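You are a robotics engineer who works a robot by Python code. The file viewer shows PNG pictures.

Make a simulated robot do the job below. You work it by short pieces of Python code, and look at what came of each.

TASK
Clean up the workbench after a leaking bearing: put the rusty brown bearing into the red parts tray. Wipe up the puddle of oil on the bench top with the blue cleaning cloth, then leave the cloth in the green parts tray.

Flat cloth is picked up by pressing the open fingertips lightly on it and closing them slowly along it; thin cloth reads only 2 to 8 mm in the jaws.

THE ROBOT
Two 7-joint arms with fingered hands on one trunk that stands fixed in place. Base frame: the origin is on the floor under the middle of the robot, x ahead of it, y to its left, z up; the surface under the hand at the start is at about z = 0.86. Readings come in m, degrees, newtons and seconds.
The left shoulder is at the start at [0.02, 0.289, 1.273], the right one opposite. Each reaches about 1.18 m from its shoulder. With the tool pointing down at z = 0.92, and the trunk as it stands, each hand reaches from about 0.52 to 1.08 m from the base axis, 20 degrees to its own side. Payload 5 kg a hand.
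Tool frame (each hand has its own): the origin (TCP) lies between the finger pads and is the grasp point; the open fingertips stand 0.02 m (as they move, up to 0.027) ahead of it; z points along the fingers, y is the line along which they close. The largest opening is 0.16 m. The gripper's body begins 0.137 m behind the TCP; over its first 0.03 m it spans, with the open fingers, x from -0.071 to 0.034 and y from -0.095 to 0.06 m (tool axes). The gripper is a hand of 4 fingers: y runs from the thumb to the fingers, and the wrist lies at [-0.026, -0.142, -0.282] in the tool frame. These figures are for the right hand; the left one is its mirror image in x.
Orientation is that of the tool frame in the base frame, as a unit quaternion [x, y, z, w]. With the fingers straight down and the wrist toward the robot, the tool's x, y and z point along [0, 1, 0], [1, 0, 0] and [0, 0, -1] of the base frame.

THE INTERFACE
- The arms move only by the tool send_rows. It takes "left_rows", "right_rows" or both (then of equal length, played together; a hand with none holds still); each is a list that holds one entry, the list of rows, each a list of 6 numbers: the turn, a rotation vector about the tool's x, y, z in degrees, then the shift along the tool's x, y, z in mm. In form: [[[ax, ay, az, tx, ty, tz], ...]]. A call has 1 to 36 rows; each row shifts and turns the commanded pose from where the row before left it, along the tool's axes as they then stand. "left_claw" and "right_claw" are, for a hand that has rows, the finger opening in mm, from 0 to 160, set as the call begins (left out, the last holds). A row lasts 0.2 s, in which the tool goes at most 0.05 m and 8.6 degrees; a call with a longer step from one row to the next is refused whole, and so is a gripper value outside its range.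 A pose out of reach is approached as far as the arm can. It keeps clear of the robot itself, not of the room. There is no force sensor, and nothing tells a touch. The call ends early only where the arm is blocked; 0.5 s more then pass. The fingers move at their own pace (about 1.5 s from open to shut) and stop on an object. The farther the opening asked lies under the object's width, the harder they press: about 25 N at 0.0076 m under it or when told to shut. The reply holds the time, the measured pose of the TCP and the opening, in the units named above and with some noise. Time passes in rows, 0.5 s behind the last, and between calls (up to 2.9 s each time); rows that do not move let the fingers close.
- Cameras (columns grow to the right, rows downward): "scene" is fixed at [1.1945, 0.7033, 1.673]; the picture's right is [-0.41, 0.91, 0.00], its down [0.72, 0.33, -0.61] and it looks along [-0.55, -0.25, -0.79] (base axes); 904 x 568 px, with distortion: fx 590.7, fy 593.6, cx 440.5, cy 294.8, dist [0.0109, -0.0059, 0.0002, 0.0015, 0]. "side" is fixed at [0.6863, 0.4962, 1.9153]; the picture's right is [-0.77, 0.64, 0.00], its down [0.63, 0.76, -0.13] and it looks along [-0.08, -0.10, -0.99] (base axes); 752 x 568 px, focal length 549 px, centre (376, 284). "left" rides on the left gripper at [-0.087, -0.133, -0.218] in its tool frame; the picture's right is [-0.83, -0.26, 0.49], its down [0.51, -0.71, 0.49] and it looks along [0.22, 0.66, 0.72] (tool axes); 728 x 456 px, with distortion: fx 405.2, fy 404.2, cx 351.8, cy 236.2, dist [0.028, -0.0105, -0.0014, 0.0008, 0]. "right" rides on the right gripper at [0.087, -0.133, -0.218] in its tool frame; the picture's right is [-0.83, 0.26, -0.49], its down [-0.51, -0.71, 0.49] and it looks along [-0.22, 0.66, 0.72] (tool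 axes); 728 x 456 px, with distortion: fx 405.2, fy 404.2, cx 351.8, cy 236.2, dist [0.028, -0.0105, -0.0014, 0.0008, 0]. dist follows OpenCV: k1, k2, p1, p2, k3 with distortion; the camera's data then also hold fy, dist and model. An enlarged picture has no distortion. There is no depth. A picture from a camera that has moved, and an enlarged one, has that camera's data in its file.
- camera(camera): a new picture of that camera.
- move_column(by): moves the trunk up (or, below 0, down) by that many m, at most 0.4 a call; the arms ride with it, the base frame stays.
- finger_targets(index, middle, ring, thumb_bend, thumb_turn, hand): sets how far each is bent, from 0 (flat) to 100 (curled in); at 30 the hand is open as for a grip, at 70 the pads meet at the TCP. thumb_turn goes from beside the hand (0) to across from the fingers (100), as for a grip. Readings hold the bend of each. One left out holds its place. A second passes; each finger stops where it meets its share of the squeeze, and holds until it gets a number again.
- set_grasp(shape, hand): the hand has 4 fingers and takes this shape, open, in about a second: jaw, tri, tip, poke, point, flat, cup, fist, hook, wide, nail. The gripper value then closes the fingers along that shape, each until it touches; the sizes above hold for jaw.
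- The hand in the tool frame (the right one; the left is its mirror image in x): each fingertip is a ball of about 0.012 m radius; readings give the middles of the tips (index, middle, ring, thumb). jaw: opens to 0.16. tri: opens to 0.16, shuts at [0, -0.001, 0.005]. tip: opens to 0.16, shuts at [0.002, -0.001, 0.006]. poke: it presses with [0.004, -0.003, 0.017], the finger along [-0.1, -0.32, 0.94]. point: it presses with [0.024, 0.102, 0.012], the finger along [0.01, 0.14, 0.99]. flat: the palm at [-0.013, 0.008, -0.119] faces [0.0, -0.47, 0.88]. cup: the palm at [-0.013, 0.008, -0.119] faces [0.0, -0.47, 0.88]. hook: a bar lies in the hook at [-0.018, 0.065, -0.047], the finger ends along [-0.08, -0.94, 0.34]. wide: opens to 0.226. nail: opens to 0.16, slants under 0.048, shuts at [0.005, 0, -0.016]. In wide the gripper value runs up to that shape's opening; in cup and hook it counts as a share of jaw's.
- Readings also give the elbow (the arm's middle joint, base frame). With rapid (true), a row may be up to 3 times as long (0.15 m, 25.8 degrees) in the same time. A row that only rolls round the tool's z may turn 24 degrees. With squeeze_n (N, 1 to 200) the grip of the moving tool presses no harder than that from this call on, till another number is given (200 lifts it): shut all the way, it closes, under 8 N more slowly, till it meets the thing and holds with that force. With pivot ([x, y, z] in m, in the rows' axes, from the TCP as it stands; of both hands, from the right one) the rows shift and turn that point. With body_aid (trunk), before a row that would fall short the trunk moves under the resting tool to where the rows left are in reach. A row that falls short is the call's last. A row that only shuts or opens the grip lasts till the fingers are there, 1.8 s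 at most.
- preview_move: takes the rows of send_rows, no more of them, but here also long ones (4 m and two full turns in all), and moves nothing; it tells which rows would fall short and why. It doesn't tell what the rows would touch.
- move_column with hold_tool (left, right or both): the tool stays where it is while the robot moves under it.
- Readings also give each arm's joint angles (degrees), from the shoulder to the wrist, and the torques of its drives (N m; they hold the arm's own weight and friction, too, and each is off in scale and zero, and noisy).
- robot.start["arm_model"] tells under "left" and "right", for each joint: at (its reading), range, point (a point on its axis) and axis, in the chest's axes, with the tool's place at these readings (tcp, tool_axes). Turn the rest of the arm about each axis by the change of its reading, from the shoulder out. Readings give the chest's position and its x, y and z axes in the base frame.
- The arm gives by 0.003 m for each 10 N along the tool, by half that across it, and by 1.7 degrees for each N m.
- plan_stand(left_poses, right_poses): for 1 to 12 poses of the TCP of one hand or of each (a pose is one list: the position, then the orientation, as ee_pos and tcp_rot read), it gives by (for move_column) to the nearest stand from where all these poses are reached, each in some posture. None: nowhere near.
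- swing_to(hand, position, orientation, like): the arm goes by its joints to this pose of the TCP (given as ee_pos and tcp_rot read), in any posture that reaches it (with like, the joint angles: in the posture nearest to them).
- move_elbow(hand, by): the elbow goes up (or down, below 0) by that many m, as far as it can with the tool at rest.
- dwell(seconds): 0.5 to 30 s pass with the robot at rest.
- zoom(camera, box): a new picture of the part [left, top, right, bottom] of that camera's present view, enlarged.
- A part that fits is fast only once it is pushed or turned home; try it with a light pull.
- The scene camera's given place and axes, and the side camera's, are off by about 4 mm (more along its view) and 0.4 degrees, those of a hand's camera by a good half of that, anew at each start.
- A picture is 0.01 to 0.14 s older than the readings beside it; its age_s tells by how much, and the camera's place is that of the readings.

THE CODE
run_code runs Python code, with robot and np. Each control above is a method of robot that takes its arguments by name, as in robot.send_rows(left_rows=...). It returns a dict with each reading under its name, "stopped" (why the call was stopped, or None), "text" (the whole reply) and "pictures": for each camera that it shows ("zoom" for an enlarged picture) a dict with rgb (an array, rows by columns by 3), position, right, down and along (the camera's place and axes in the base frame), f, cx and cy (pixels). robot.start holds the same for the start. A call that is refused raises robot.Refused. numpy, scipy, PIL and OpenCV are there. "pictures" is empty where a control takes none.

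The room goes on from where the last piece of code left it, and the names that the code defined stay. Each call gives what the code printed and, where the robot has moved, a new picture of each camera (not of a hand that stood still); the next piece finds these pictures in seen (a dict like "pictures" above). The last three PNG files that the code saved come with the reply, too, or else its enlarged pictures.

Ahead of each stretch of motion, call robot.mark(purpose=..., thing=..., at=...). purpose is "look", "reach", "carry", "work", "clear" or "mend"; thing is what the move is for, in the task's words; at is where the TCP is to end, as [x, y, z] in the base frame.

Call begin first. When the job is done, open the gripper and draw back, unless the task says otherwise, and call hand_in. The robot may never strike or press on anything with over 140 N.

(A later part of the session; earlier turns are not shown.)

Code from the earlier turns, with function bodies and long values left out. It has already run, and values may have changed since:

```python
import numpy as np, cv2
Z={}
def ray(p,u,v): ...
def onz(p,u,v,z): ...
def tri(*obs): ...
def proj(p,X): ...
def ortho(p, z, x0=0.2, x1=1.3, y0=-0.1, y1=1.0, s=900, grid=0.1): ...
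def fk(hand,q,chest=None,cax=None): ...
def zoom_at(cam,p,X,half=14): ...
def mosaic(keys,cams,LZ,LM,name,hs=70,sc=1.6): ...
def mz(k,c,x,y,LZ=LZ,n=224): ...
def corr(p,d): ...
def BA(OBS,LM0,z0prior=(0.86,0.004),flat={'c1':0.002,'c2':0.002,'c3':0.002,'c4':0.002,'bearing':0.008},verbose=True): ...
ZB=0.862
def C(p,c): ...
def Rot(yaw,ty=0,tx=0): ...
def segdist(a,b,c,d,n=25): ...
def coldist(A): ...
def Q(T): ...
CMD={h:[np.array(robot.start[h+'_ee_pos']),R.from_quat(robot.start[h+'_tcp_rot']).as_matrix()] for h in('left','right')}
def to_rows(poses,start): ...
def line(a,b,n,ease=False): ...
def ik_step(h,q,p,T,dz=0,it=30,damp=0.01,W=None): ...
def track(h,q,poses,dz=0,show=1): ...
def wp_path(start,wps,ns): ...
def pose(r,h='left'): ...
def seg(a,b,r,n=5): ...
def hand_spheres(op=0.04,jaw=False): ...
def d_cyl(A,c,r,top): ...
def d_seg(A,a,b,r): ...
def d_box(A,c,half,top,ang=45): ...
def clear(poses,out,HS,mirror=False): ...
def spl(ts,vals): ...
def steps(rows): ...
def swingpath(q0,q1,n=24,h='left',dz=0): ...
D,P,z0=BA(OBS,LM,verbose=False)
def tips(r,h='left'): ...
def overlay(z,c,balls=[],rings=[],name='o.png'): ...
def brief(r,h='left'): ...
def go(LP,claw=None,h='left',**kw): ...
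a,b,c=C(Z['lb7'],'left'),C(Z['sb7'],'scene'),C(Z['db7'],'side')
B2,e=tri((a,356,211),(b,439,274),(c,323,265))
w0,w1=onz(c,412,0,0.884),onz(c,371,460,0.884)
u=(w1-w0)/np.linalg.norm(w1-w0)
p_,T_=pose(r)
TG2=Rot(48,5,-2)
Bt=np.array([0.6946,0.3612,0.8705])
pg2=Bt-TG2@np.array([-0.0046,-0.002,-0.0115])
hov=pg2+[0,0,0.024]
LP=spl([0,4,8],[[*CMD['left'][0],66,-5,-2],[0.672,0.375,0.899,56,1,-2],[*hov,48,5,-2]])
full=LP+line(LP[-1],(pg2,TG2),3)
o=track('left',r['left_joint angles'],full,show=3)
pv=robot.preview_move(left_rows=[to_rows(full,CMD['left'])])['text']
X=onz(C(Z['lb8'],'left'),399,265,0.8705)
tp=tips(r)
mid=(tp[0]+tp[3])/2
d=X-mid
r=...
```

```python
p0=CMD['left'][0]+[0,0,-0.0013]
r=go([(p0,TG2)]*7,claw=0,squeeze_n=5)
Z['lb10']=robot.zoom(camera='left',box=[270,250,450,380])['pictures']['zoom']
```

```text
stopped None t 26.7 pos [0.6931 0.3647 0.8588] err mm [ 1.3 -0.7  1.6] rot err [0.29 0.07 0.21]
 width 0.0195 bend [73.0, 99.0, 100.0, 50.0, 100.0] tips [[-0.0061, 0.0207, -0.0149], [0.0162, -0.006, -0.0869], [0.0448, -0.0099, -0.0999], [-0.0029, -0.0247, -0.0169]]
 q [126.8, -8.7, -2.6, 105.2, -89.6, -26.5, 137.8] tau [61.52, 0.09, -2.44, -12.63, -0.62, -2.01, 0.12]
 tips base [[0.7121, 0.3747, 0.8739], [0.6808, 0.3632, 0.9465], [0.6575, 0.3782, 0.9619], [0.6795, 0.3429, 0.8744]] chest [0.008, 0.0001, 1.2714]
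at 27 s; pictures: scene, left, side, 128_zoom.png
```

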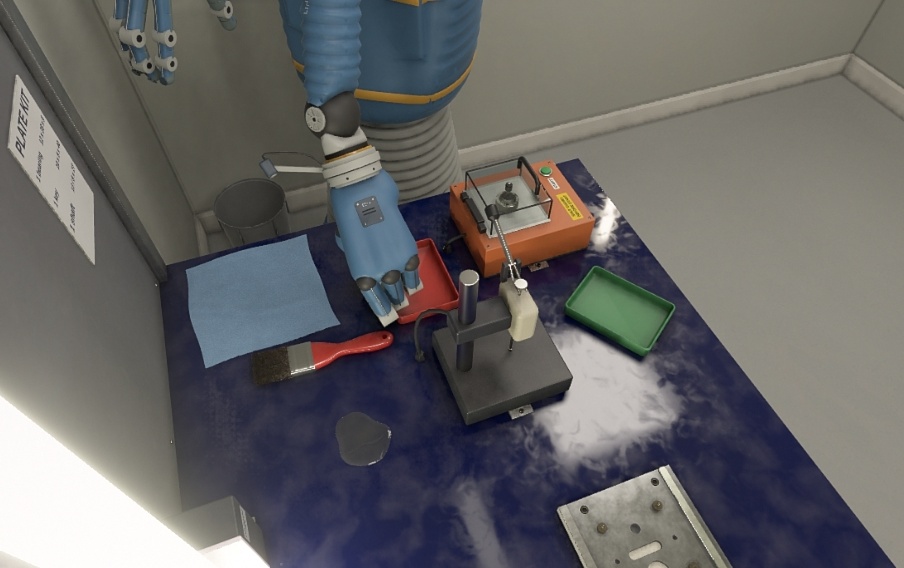

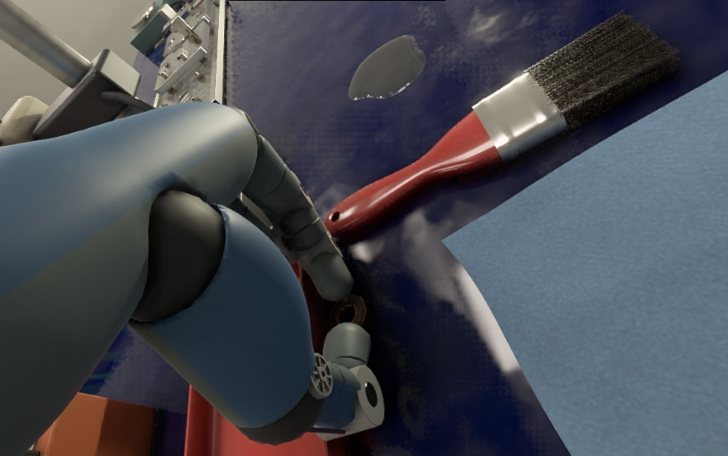

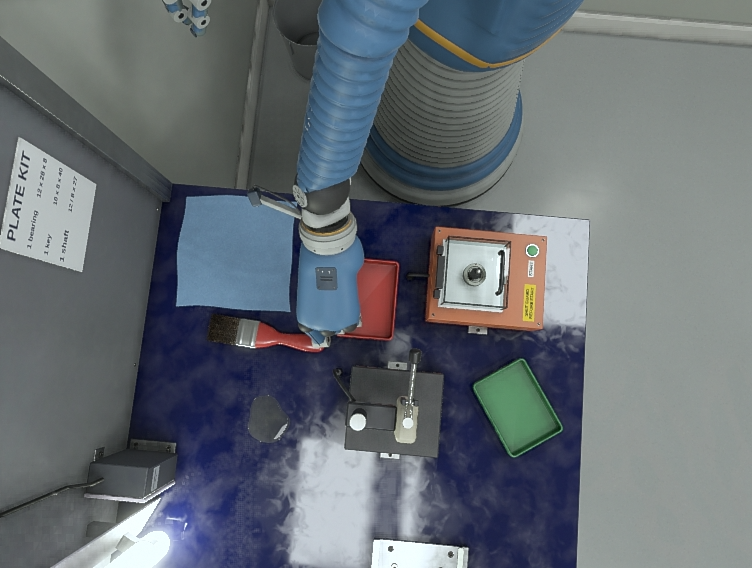

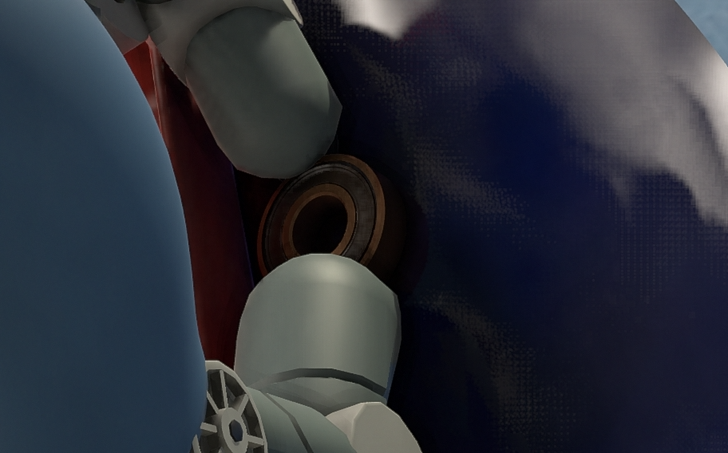

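```python
p0=CMD['left'][0];pl=np.array([0.637,0.402,0.8643])
prof=[(0,0.005),(0,0.013),(0,0.021),(0.0,0.029),(0.1,0.035),(0.38,0.037),(0.7,0.034),(0.93,0.025),(1,0.016),(1,0.010),(1,pl[2]-p0[2])]
LP=[(np.r_[p0[:2]+(pl-p0)[:2]*a,p0[2]+z],Rot(48+3*a,5,-2)) for a,z in prof]
o=track('left',r['left_joint angles'],LP,show=5);clear(LP,o,hand_spheres(0.02))
pv=robot.preview_move(left_rows=[to_rows(LP,CMD['left'])])['text'];print(pv)
if 'every row is in reach' in pv:
    robot.mark(purpose='carry',thing='rusty brown bearing',at=[float(x) for x in pl])
    r=go(LP)
    Z['lb11']=robot.zoom(camera='left',box=[230,200,530,420])['pictures']['zoom']
```

```text
0 [0.692 0.365 0.862] [127.  -9.  -2. 106. -89. -27. 137.] err 0.0001 elb [0.4  0.23 1.51] col 0.328
5 [0.671 0.379 0.894] [132.  -8.  -3. 110. -88. -26. 136.] err 0.0000 elb [0.38 0.23 1.54] col 0.333
10 [0.637 0.402 0.864] [130.  -8.  -5. 114. -99. -25. 150.] err 0.0000 elb [0.39 0.23 1.52] col 0.332
{'lever': (0.083, 7, 22), 'head': (0.081, 6, 15), 'base': (0.041, 10, 15), 'cable': (0.041, 5, 15), 'orange': (0.042, 10, 21), 'guard': (0.067, 8, 21)}
every row is in reach
left fingertips at the last pose, as now bent (base frame): [[0.656, 0.413, 0.88], [0.625, 0.4, 0.953], [0.601, 0.414, 0.968], [0.624, 0.379, 0.881]]
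stopped None t 29.3 pos [0.6374 0.4015 0.8658] err mm [ 0.4 -0.5  1.5] rot err [0.25 0.36 0.01]
 width 0.017 bend [73.0, 99.0, 100.0, 51.0, 100.0] tips [[-0.0065, 0.0197, -0.015], [0.0168, -0.0049, -0.0887], [0.0451, -0.0078, -0.1015], [-0.0026, -0.0245, -0.0172]]
 q [129.6, -8.2, -5.5, 113.6, -99.2, -25.0, 149.3] tau [56.39, -1.26, -2.89, -10.72, -0.45, -2.36, 0.17]
 tips base [[0.6556, 0.4114, 0.8808], [0.6259, 0.4006, 0.9555], [0.6029, 0.4149, 0.9708], [0.6248, 0.3794, 0.8818]] chest [0.0085, -0.0007, 1.2734]
at 29 s; pictures: scene, left, side, 132_zoom.png
```

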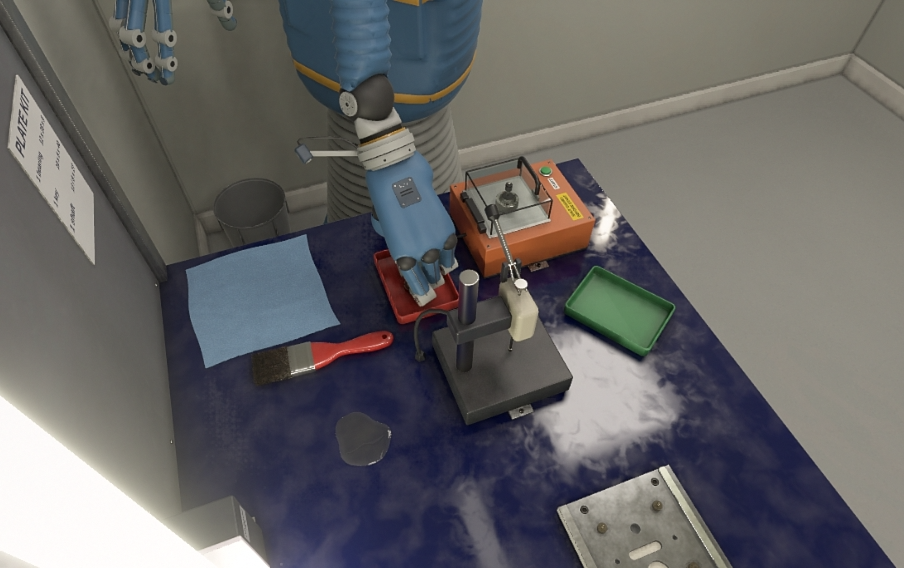

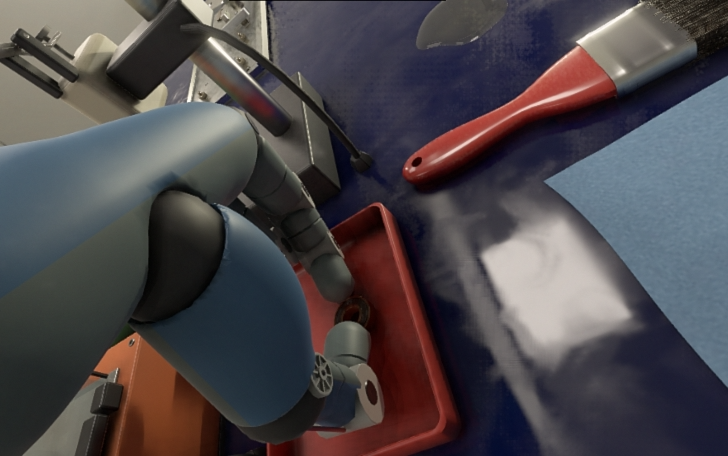

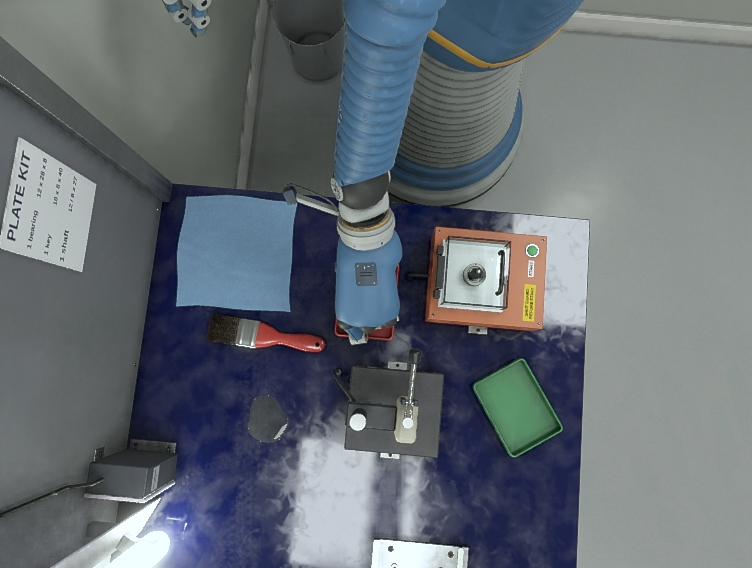

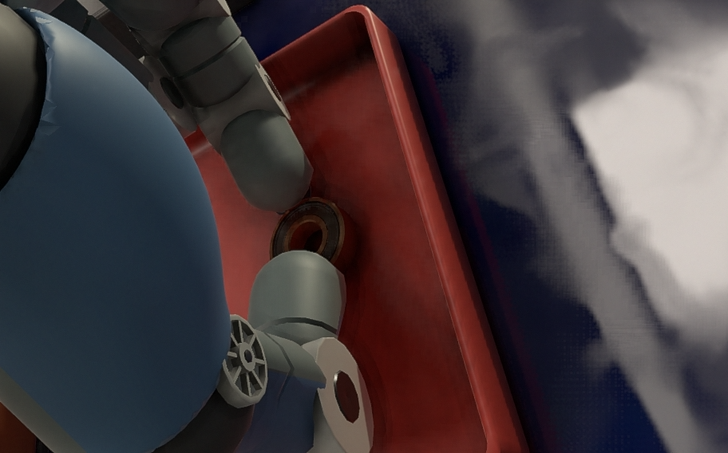

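```python
robot.mark(purpose='clear',thing='rusty brown bearing',at=[0.637,0.402,0.905])
p0,T0=CMD['left']
r=go([(p0,T0),(p0,T0),(p0+[0,0,0.002],T0),(p0+[0,0,0.012],T0),(p0+[0.001,-0.001,0.028],T0),(p0+[0.005,-0.006,0.042],T0)],claw=30)
cc=(P['c1']+P['c2']+P['c3']+P['c4'])/4;print(cc)
TC=Rot(40,0,0);pc=np.r_[cc[:2]-0.004*TC[:2,0],0.96]
LP=spl([0,5,11],[[*CMD['left'][0],51,5,-2],[0.695,0.305,0.955,46,3,-1],[*pc,40,0,0]])
full=LP+line(LP[-1],(np.r_[pc[:2],0.88],TC),3)
print(steps(to_rows(LP,CMD['left'])))
o=track('left',r['left_joint angles'],full,show=4);clear(full,o,hand_spheres());clear(full[10:],o[10:],hand_spheres(0.16,True))
pv=robot.preview_move(left_rows=[to_rows(full,CMD['left'])])['text'];print(pv)
```

```text
stopped None t 31.9 pos [0.6401 0.3957 0.9055] err mm [-1.9 -0.3 -0.8] rot err [-0.19  0.15  0.01]
 width 0.0309 bend [71.0, 93.0, 95.0, 46.0, 100.0] tips [[-0.0041, 0.0284, -0.0145], [0.016, -0.0059, -0.075], [0.0446, -0.011, -0.0861], [-0.0033, -0.0287, -0.0175]]
 q [134.5, -8.5, -4.9, 114.6, -91.3, -24.3, 140.5] tau [60.32, -0.73, -3.48, -14.21, -0.71, -2.8, 0.24]
 tips base [[0.6619, 0.414, 0.9204], [0.6276, 0.3953, 0.9814], [0.6028, 0.4084, 0.9948], [0.6254, 0.37, 0.9218]] chest [0.0086, -0.0007, 1.2733]
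[0.7641 0.1689 0.8655]
(np.float64(1.6), np.float64(36.4))
0 [0.645 0.391 0.91 ] [135.  -9.  -4. 114. -89. -25. 138.] err 0.0000 elb [0.36 0.23 1.56] col 0.342
4 [0.695 0.305 0.955] [138.  -7.   5. 108. -76. -31. 122.] err 0.0000 elb [0.35 0.23 1.58] col 0.390
8 [0.756 0.188 0.962] [134.  -9.  14.  96. -69. -37. 114.] err 0.0000 elb [0.37 0.21 1.55] col 0.458
12 [0.767 0.166 0.907] [128. -13.  12.  92. -71. -35. 118.] err 0.0000 elb [0.39 0.19 1.51] col 0.460
13 [0.767 0.166 0.88 ] [125. -14.  11.  91. -73. -33. 121.] err 0.0000 elb [0.4  0.18 1.49] col 0.457
{'lever': (0.073, 0, 22), 'head': (0.085, 0, 15), 'base': (0.062, 0, 11), 'cable': (0.049, 0, 15), 'orange': (0.06, 0, 21), 'guard': (0.078, 0, 21), 'panel': (0.04, 10, 29)}
{'panel': (0.04, 0, 49)}
every row is in reach
left fingertips at the last pose, as now bent (base frame): [[0.791, 0.18, 0.896], [0.752, 0.174, 0.955], [0.729, 0.193, 0.968], [0.746, 0.145, 0.898]]
at 32 s; pictures: scene, left, side
```

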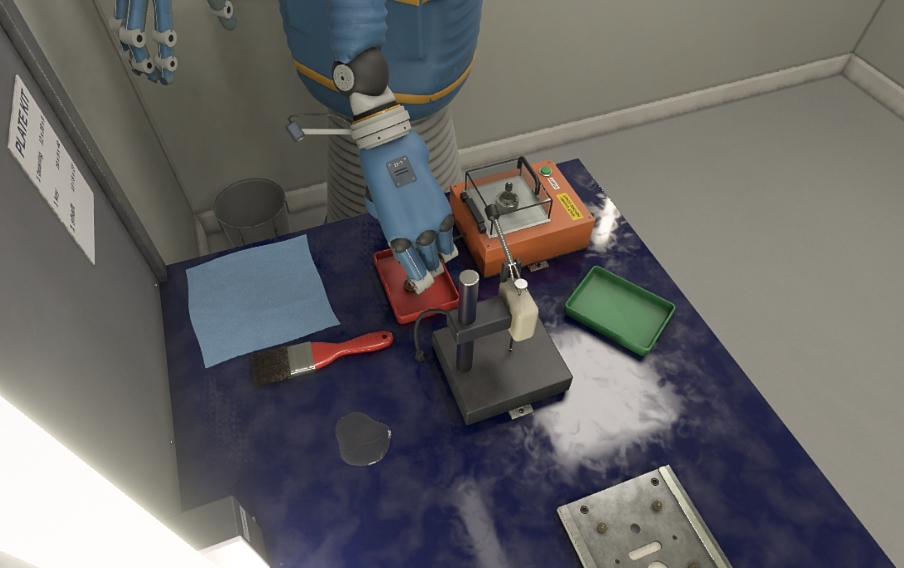

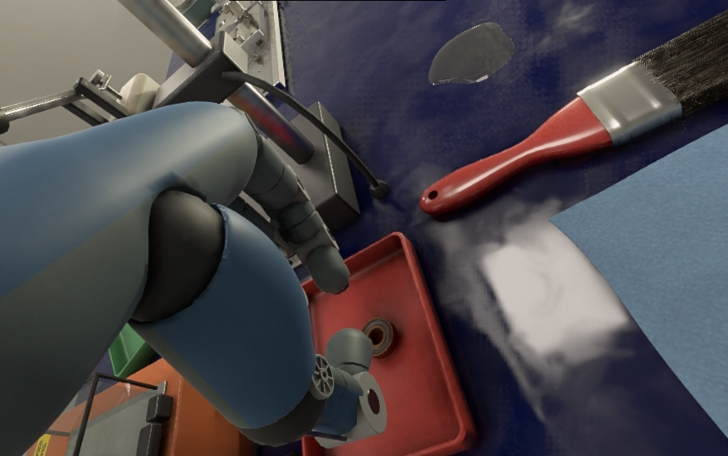

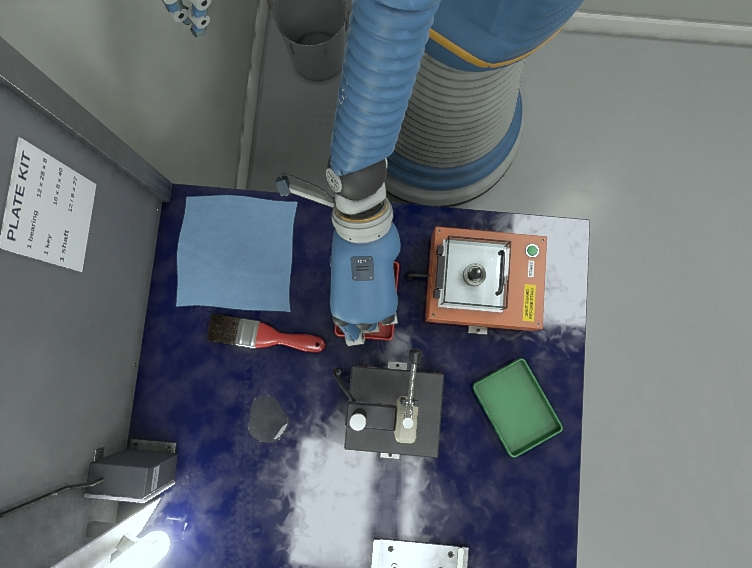

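```python
pc[2]=0.93
LP=spl([0,5,11],[[*CMD['left'][0],51,5,-2],[0.695,0.305,0.945,46,3,-1],[*pc,40,0,0]])
robot.mark(purpose='reach',thing='blue cleaning cloth',at=[float(pc[0]),float(pc[1]),0.885])
r=go(LP,claw=160)
r=robot.set_grasp(shape='jaw',hand='left');brief(r)
```

```text
stopped None t 35.1 pos [0.7677 0.1653 0.9308] err mm [ 1.  -0.6  0.8] rot err [0.15 0.31 0.05]
 width 0.1478 bend [31.0, 93.0, 95.0, 34.0, 97.0] tips [[0.0002, 0.0892, 0.0045], [0.016, -0.0059, -0.075], [0.0446, -0.011, -0.0861], [-0.0003, -0.0927, 0.0028]]
 q [129.7, -10.9, 14.1, 92.2, -71.0, -36.6, 116.2] tau [70.07, 5.65, -0.12, -20.67, -1.81, -1.25, 0.2]
 tips base [[0.8358, 0.2229, 0.9261], [0.7533, 0.1736, 1.0059], [0.7311, 0.1921, 1.0172], [0.6969, 0.1054, 0.9282]] chest [0.009, -0.0005, 1.2722]
stopped None t 36.3 pos [0.7686 0.1675 0.9303] err mm [1.9 1.6 0.3] rot err [ 0.15  0.31 -0.05]
 width 0.1507 bend [30.0, 32.0, 35.0, 34.0, 97.0] tips [[-0.0117, 0.0916, 0.0055], [0.0197, 0.0874, 0.0069], [0.0488, 0.0816, 0.0031], [-0.0003, -0.0927, 0.0028]]
 q [129.7, -10.8, 14.0, 92.2, -71.1, -36.5, 116.1] tau [69.72, 4.24, 0.21, -20.17, -1.91, -1.4, 0.26]
 tips base [[0.8463, 0.2174, 0.9245], [0.8229, 0.2387, 0.9233], [0.7998, 0.2573, 0.9273], [0.6977, 0.1078, 0.9277]] chest [0.0092, -0.0004, 1.2722]
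at 37 s; pictures: scene, left, side
```

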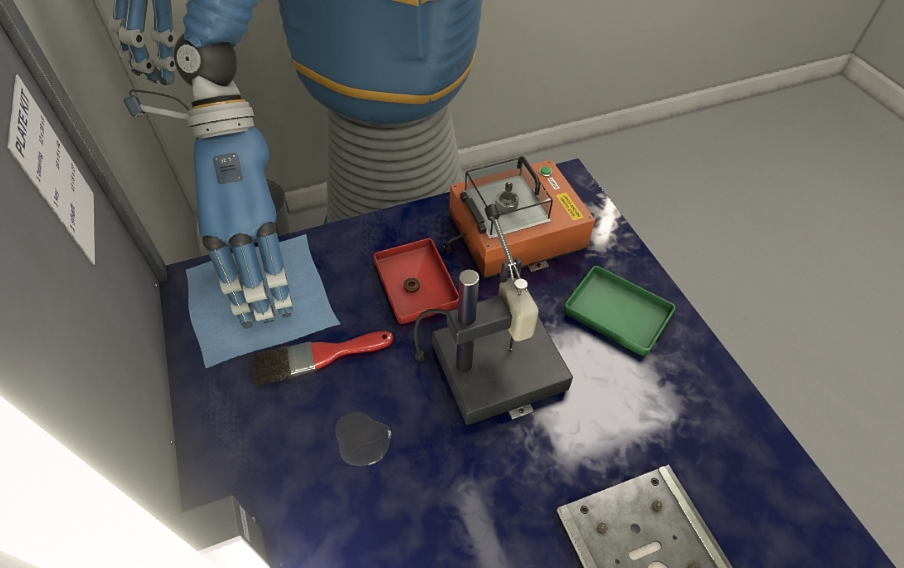

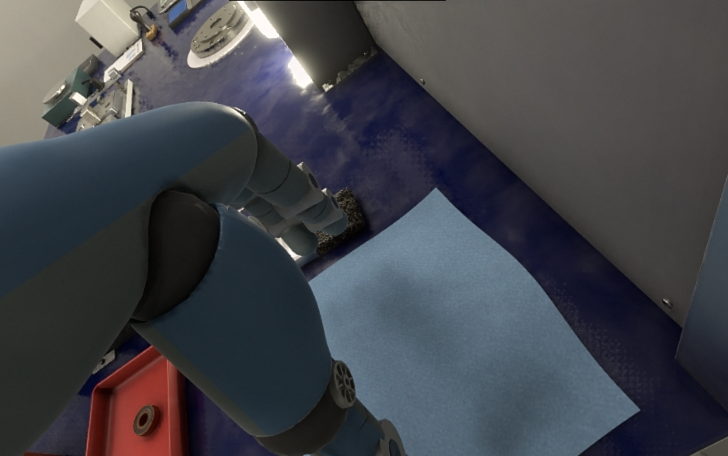

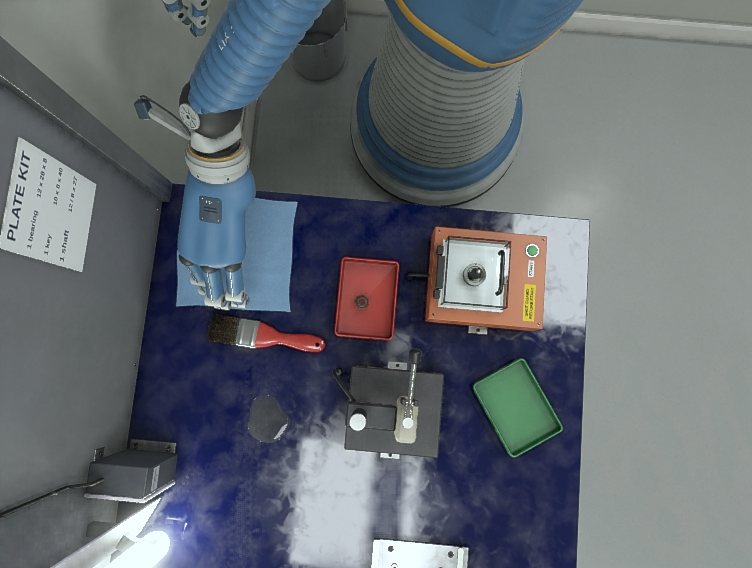

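```python
p0=CMD['left'][0]
r=go(line((p0,TC),(np.r_[p0[:2],0.8935],TC),5,ease=True),claw=90,squeeze_n=15)
```

```text
stopped None t 40.2 pos [0.7657 0.1661 0.895 ] err mm [-1.   0.2  1.5] rot err [0.25 0.26 0.1 ]
 width 0.0896 bend [48.0, 48.0, 47.0, 47.0, 100.0] tips [[-0.011, 0.0557, 0.0054], [0.0196, 0.0572, 0.0067], [0.0475, 0.0582, 0.0002], [0.0008, -0.0588, 0.0052]]
 q [126.5, -12.8, 12.0, 91.6, -73.1, -34.3, 120.0] tau [70.18, 4.42, -0.85, -19.21, -1.86, -1.47, 0.25]
 tips base [[0.8154, 0.1936, 0.8895], [0.7968, 0.218, 0.8884], [0.7796, 0.2399, 0.8951], [0.7202, 0.1289, 0.8898]] chest [0.0091, -0.0005, 1.2725]
at 40 s; pictures: scene, left, side
```

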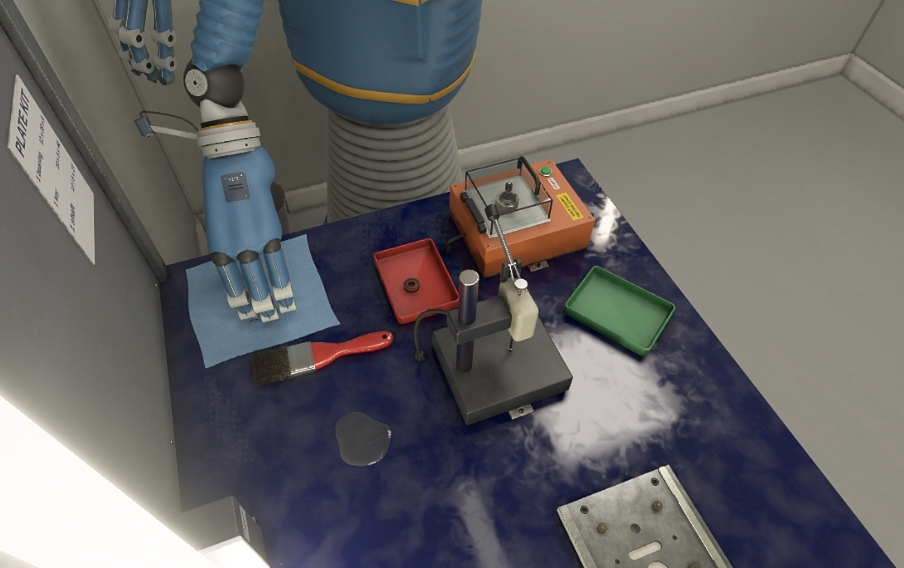

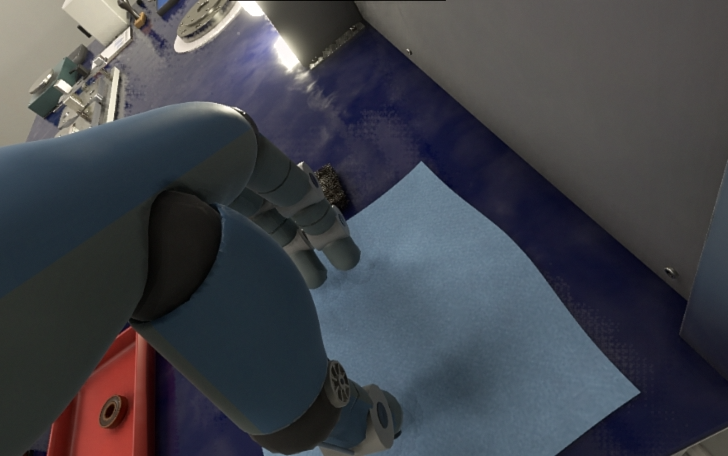

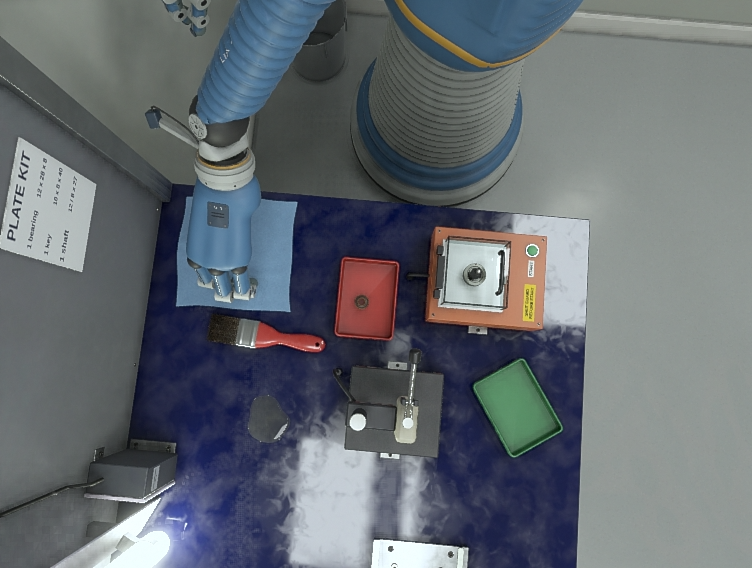

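```python
p0=CMD['left'][0]
r=go([(p0-[0,0,z],TC) for z in(0.005,0.010,0.0135,0.0155)])
```

```text
stopped None t 41.5 pos [0.7673 0.1638 0.881 ] err mm [ 0.6 -2.1  3. ] rot err [ 0.2   0.16 -0.05]
 width 0.0896 bend [48.0, 48.0, 47.0, 48.0, 100.0] tips [[-0.0111, 0.057, 0.006], [0.0196, 0.0572, 0.0067], [0.0475, 0.0582, 0.0002], [0.0008, -0.0588, 0.0052]]
 q [125.2, -13.8, 11.0, 91.0, -73.7, -33.4, 121.5] tau [66.09, 4.42, -0.85, -17.86, -1.54, -1.44, 0.2]
 tips base [[0.8181, 0.1919, 0.875], [0.7985, 0.2156, 0.8744], [0.7814, 0.2376, 0.881], [0.7217, 0.1267, 0.8758]] chest [0.0087, -0.0007, 1.2725]
at 42 s; pictures: scene, left, side
```

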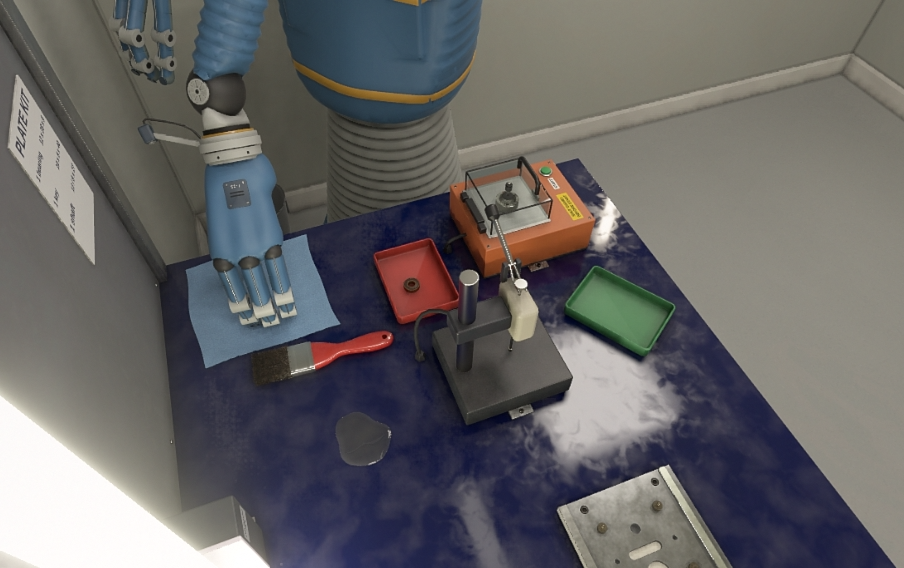

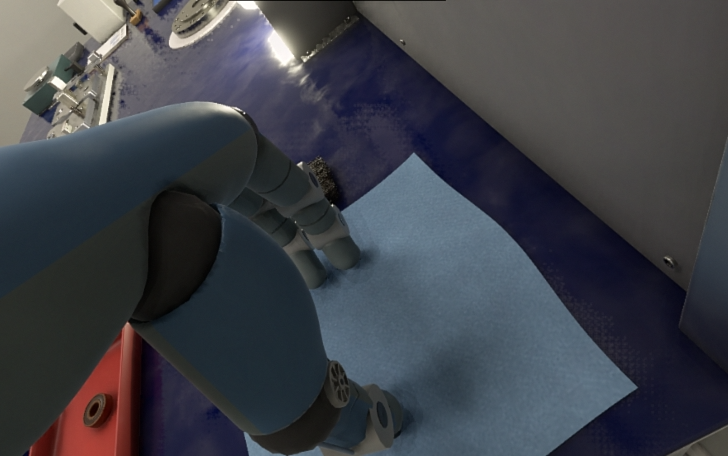

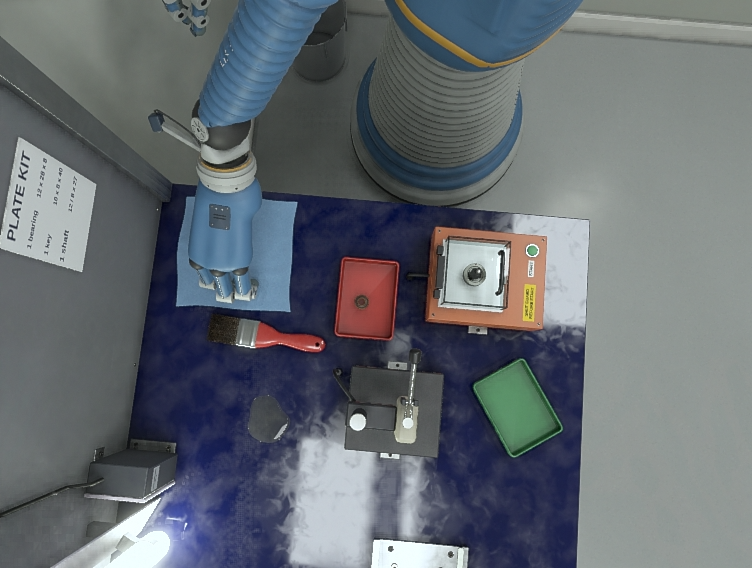

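```python
p0=CMD['left'][0]-[0,0,0.0006]
r=go([(p0,TC)]*11,claw=0,squeeze_n=7.5)
Z['c1']=robot.zoom(camera='scene',box=[160,210,400,400])['pictures']['zoom']
```

```text
stopped None t 44.4 pos [0.7678 0.1651 0.881 ] err mm [ 1.1 -0.8  3.6] rot err [0.1  0.21 0.1 ]
 width 0.0099 bend [68.0, 69.0, 69.0, 66.0, 100.0] tips [[-0.0098, 0.0154, 0.0065], [0.0191, 0.0142, 0.0059], [0.0483, 0.0152, 0.0013], [-0.0006, -0.0219, 0.0048]]
 q [125.1, -13.5, 11.0, 90.8, -73.5, -33.4, 121.2] tau [63.25, 3.42, 0.31, -14.91, -1.07, -0.9, 0.05]
 tips base [[0.7859, 0.1675, 0.8744], [0.7663, 0.1889, 0.8751], [0.7483, 0.2118, 0.8798], [0.7514, 0.1505, 0.8762]] chest [0.0086, -0.0006, 1.2725]
at 45 s; pictures: scene, left, side, 145_zoom.png
```

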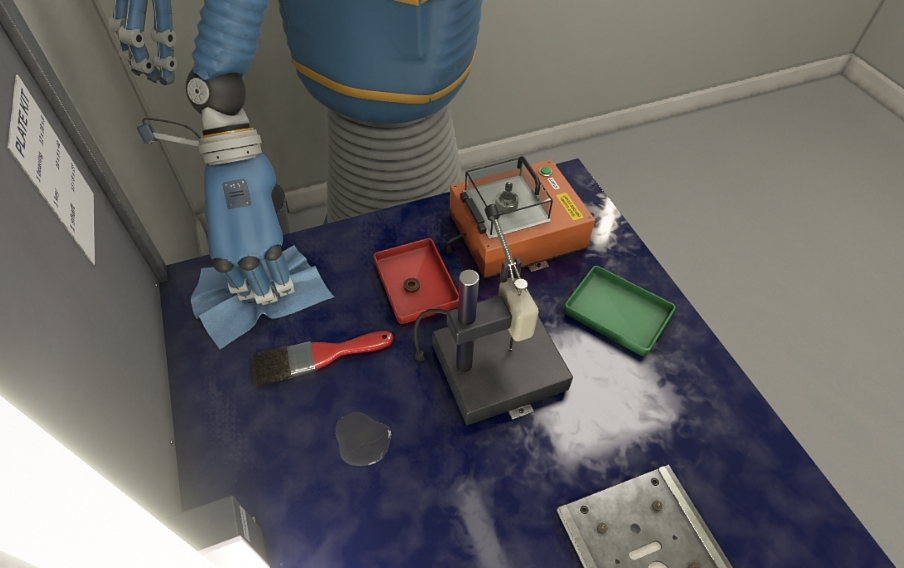

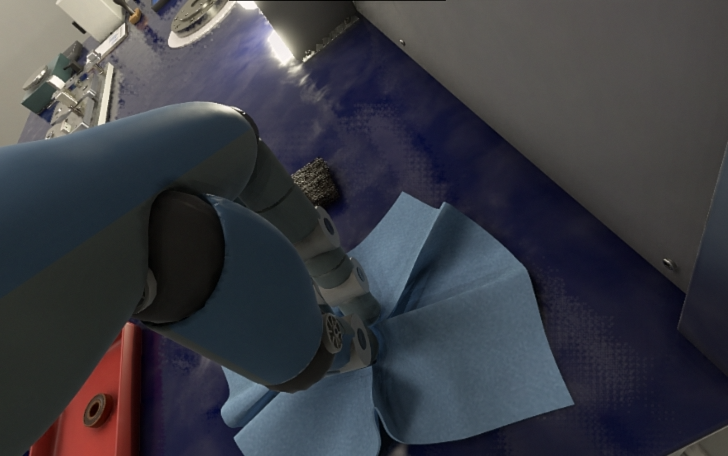

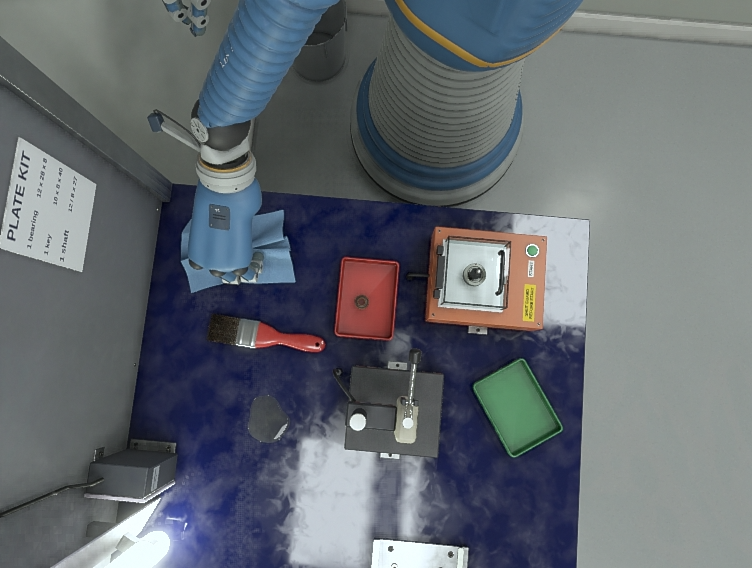

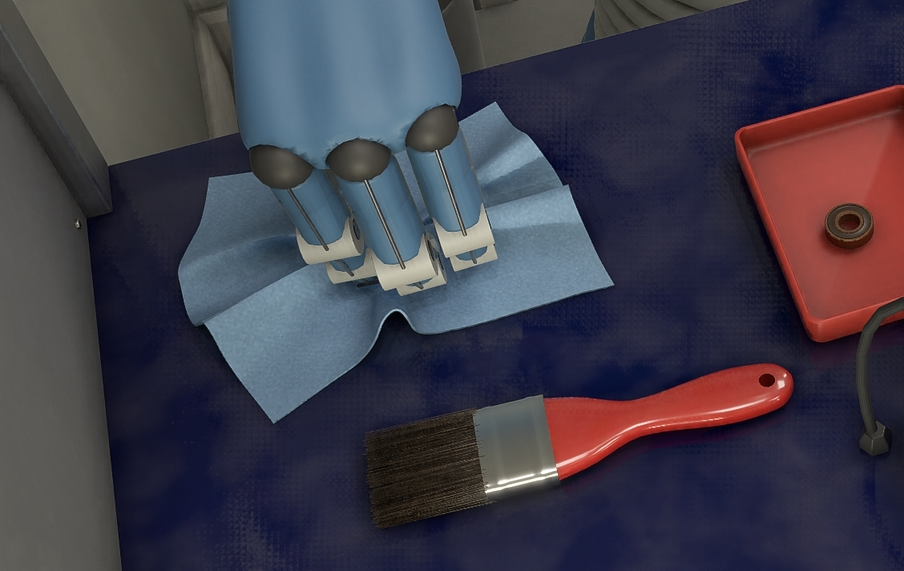

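```python
zp=C(Z['side_p'],'side')
outl=[(360,109),(400,113),(435,138),(465,195),(510,255),(526,295),(515,345),(480,398),(430,435),(380,445),(320,433),(260,398),(235,345),(245,270),(258,190),(290,130),(320,114)]
PUD=np.array([onz(zp,u,v,ZB) for u,v in outl]);print(PUD[:,:2].T,PUD.mean(0),PUD.min(0),PUD.max(0))
p0=CMD['left'][0];pcn=(PUD.min(0)+PUD.max(0))/2
LP=[(p0+[0,0,0.001],TC),(p0+[0,0,0.003],TC)]
a=p0+[0,0,0.003]
LP+=spl([0,5,9,14,20],[[*a,40,0,0],[a[0]+0.001,a[1]+0.003,0.965,40,0,0],[0.785,0.205,1.04,41,0,0],[0.855,0.335,1.06,43,0,0],[pcn[0]-0.005,pcn[1]-0.015,1.035,45,0,0]])
print(steps(to_rows(LP,CMD['left'])))
full=LP+line(LP[-1],(np.r_[pcn[:2],0.885],Rot(45)),4)
o=track('left',r['left_joint angles'],full,show=6);clear(full,o,hand_spheres(0.01,True))
pv=robot.preview_move(left_rows=[to_rows(full,CMD['left'])])['text'];print(pv)
if 'every row is in reach' in pv:
    robot.mark(purpose='carry',thing='blue cleaning cloth',at=[float(x) for x in LP[-1][0]])
    r=go(LP,claw=0,squeeze_n=25)
    Z['c2']=robot.zoom(camera='scene',box=[220,300,520,520])['pictures']['zoom']
```

```text
[[0.8923 0.8848 0.8817 0.8849 0.8855 0.8887 0.899  0.9146 0.9306 0.9423 0.9525 0.959  0.9556 0.9416 0.9261 0.9099 0.9012]
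 [0.4163 0.4239 0.435  0.4517 0.4715 0.4823 0.4905 0.4952 0.4941 0.4877 0.4751 0.4579 0.443  0.4295 0.4154 0.4086 0.4104]] [0.9147 0.4522 0.862 ] [0.8817 0.4086 0.862 ] [0.959  0.4952 0.862 ]
(np.float64(0.5), np.float64(32.8))
0 [0.767 0.166 0.878] [125. -14.  11.  91. -74. -33. 122.] err 0.0000 elb [0.4  0.18 1.49] col 0.456
6 [0.768 0.169 0.965] [133.  -9.  16.  93. -69. -38. 112.] err 0.0000 elb [0.37 0.21 1.54] col 0.471
12 [0.809 0.25  1.057] [137.   1.  16.  87. -65. -45.  97.] err 0.0000 elb [0.36 0.29 1.57] col 0.430
18 [0.897 0.407 1.045] [126.  12.  14.  68. -64. -46.  80.] err 0.0000 elb [0.4  0.38 1.5 ] col 0.298
24 [0.919 0.448 0.923] [114.  13.  12.  61. -66. -39.  83.] err 0.0000 elb [0.44 0.38 1.41] col 0.192
25 [0.92  0.452 0.885] [110.  12.  11.  59. -67. -37.  84.] err 0.0000 elb [0.45 0.38 1.39] col 0.174
{'column': (0.086, 25, 44), 'head': (0.087, 25, 44), 'base': (0.083, 25, 41), 'cable': (0.05, 25, 44), 'panel': (0.04, 0, 49)}
every row is in reach
left fingertips at the last pose, as now bent (base frame): [[0.933, 0.449, 0.879], [0.91, 0.469, 0.88], [0.89, 0.489, 0.885], [0.91, 0.442, 0.881]]
stopped None t 50.7 pos [0.9159 0.4385 1.0357] err mm [0.5 1.6 0.7] rot err [-0.12  0.3   0.18]
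 width 0.0001 bend [69.0, 71.0, 71.0, 70.0, 100.0] tips [[-0.0102, 0.0076, 0.0071], [0.0195, 0.0048, 0.0054], [0.0471, 0.0051, 0.0017], [0.0011, -0.012, 0.0049]]
 q [122.7, 13.9, 14.8, 62.1, -63.0, -46.4, 76.3] tau [81.58, -6.07, 3.93, -26.24, -2.46, 0.89, 0.23]
 tips base [[0.9285, 0.4367, 1.0285], [0.9054, 0.4556, 1.0303], [0.8861, 0.4753, 1.0341], [0.9066, 0.4308, 1.0309]] chest [0.0097, 0.0006, 1.2736]
at 51 s; pictures: scene, left, side, 149_zoom.png
```

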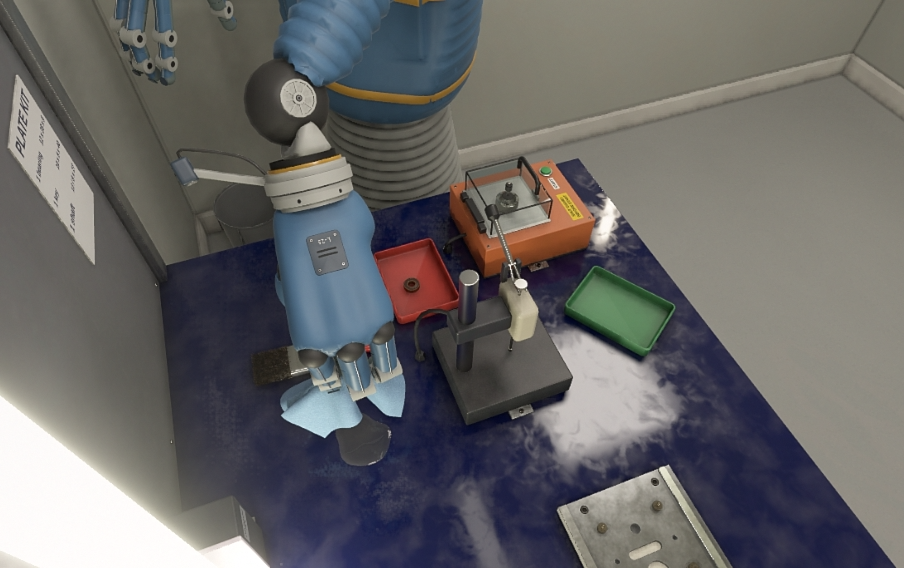

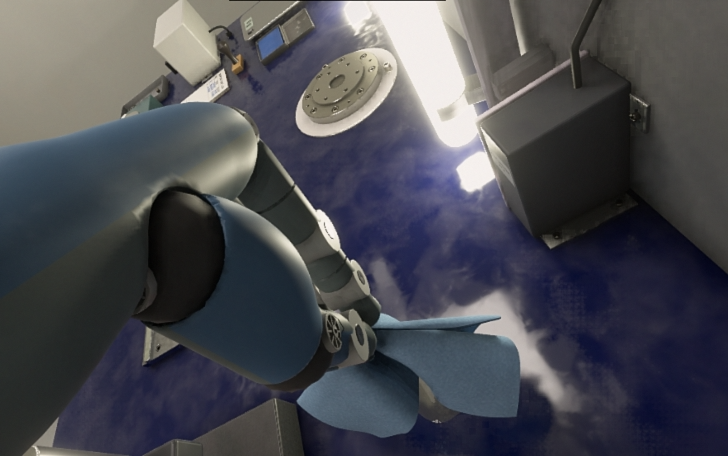

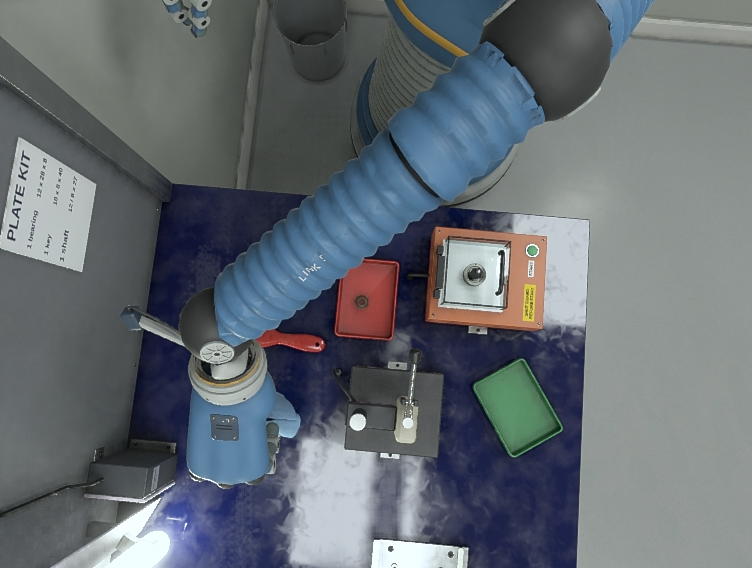

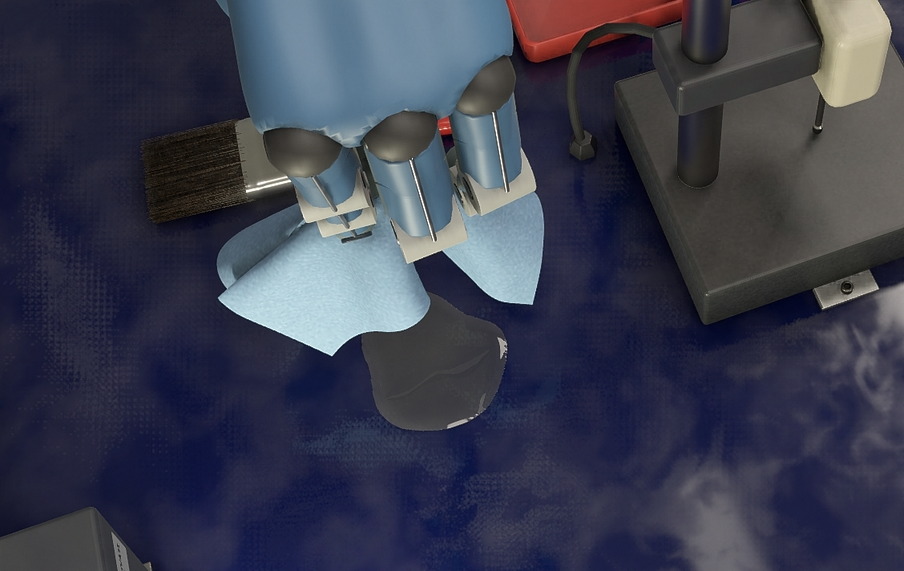

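```python
TW=Rot(45);ex,ey=TW[:,0],TW[:,1]
def W(x,y,z): return np.r_[(pcn+(x-0.005)*ex+y*ey)[:2],z]
print(((PUD-pcn)@TW)[:,:2].min(0),((PUD-pcn)@TW)[:,:2].max(0))
st=W(-0.028,-0.042,0.880);print(st)
p0=CMD['left'][0]
LP=[(np.r_[p0[:2]+(st-p0)[:2]*a,z],TW) for a,z in[(0.08,1.025),(0.3,1.003),(0.6,0.976),(0.85,0.95),(1,0.928),(1,0.91),(1,0.897),(1,0.889),(1,0.884),(1,0.8805)]]
robot.mark(purpose='work',thing='puddle of oil',at=[float(x) for x in st])
r=go(LP)
Z['c3']=robot.zoom(camera='scene',box=[220,320,520,540])['pictures']['zoom']
```

```text
[-0.0312 -0.0451] [0.0439 0.0408]
[0.914  0.3989 0.88  ]
stopped None t 54.7 pos [0.9147 0.399  0.8824] err mm [0.7 0.1 1.9] rot err [ 0.11 -0.04  0.08]
 width 0.0001 bend [69.0, 71.0, 71.0, 70.0, 100.0] tips [[-0.0102, 0.0076, 0.0071], [0.0195, 0.0048, 0.0054], [0.0471, 0.0051, 0.0017], [0.0011, -0.012, 0.0049]]
 q [111.4, 8.5, 11.1, 61.7, -68.1, -37.9, 89.9] tau [77.42, -3.45, 2.28, -22.87, -1.73, 0.16, 0.18]
 tips base [[0.9273, 0.3972, 0.8753], [0.9043, 0.4162, 0.877], [0.885, 0.4359, 0.8807], [0.9055, 0.3913, 0.8775]] chest [0.009, 0.0002, 1.2736]
at 55 s; pictures: scene, left, side, 152_zoom.png
```

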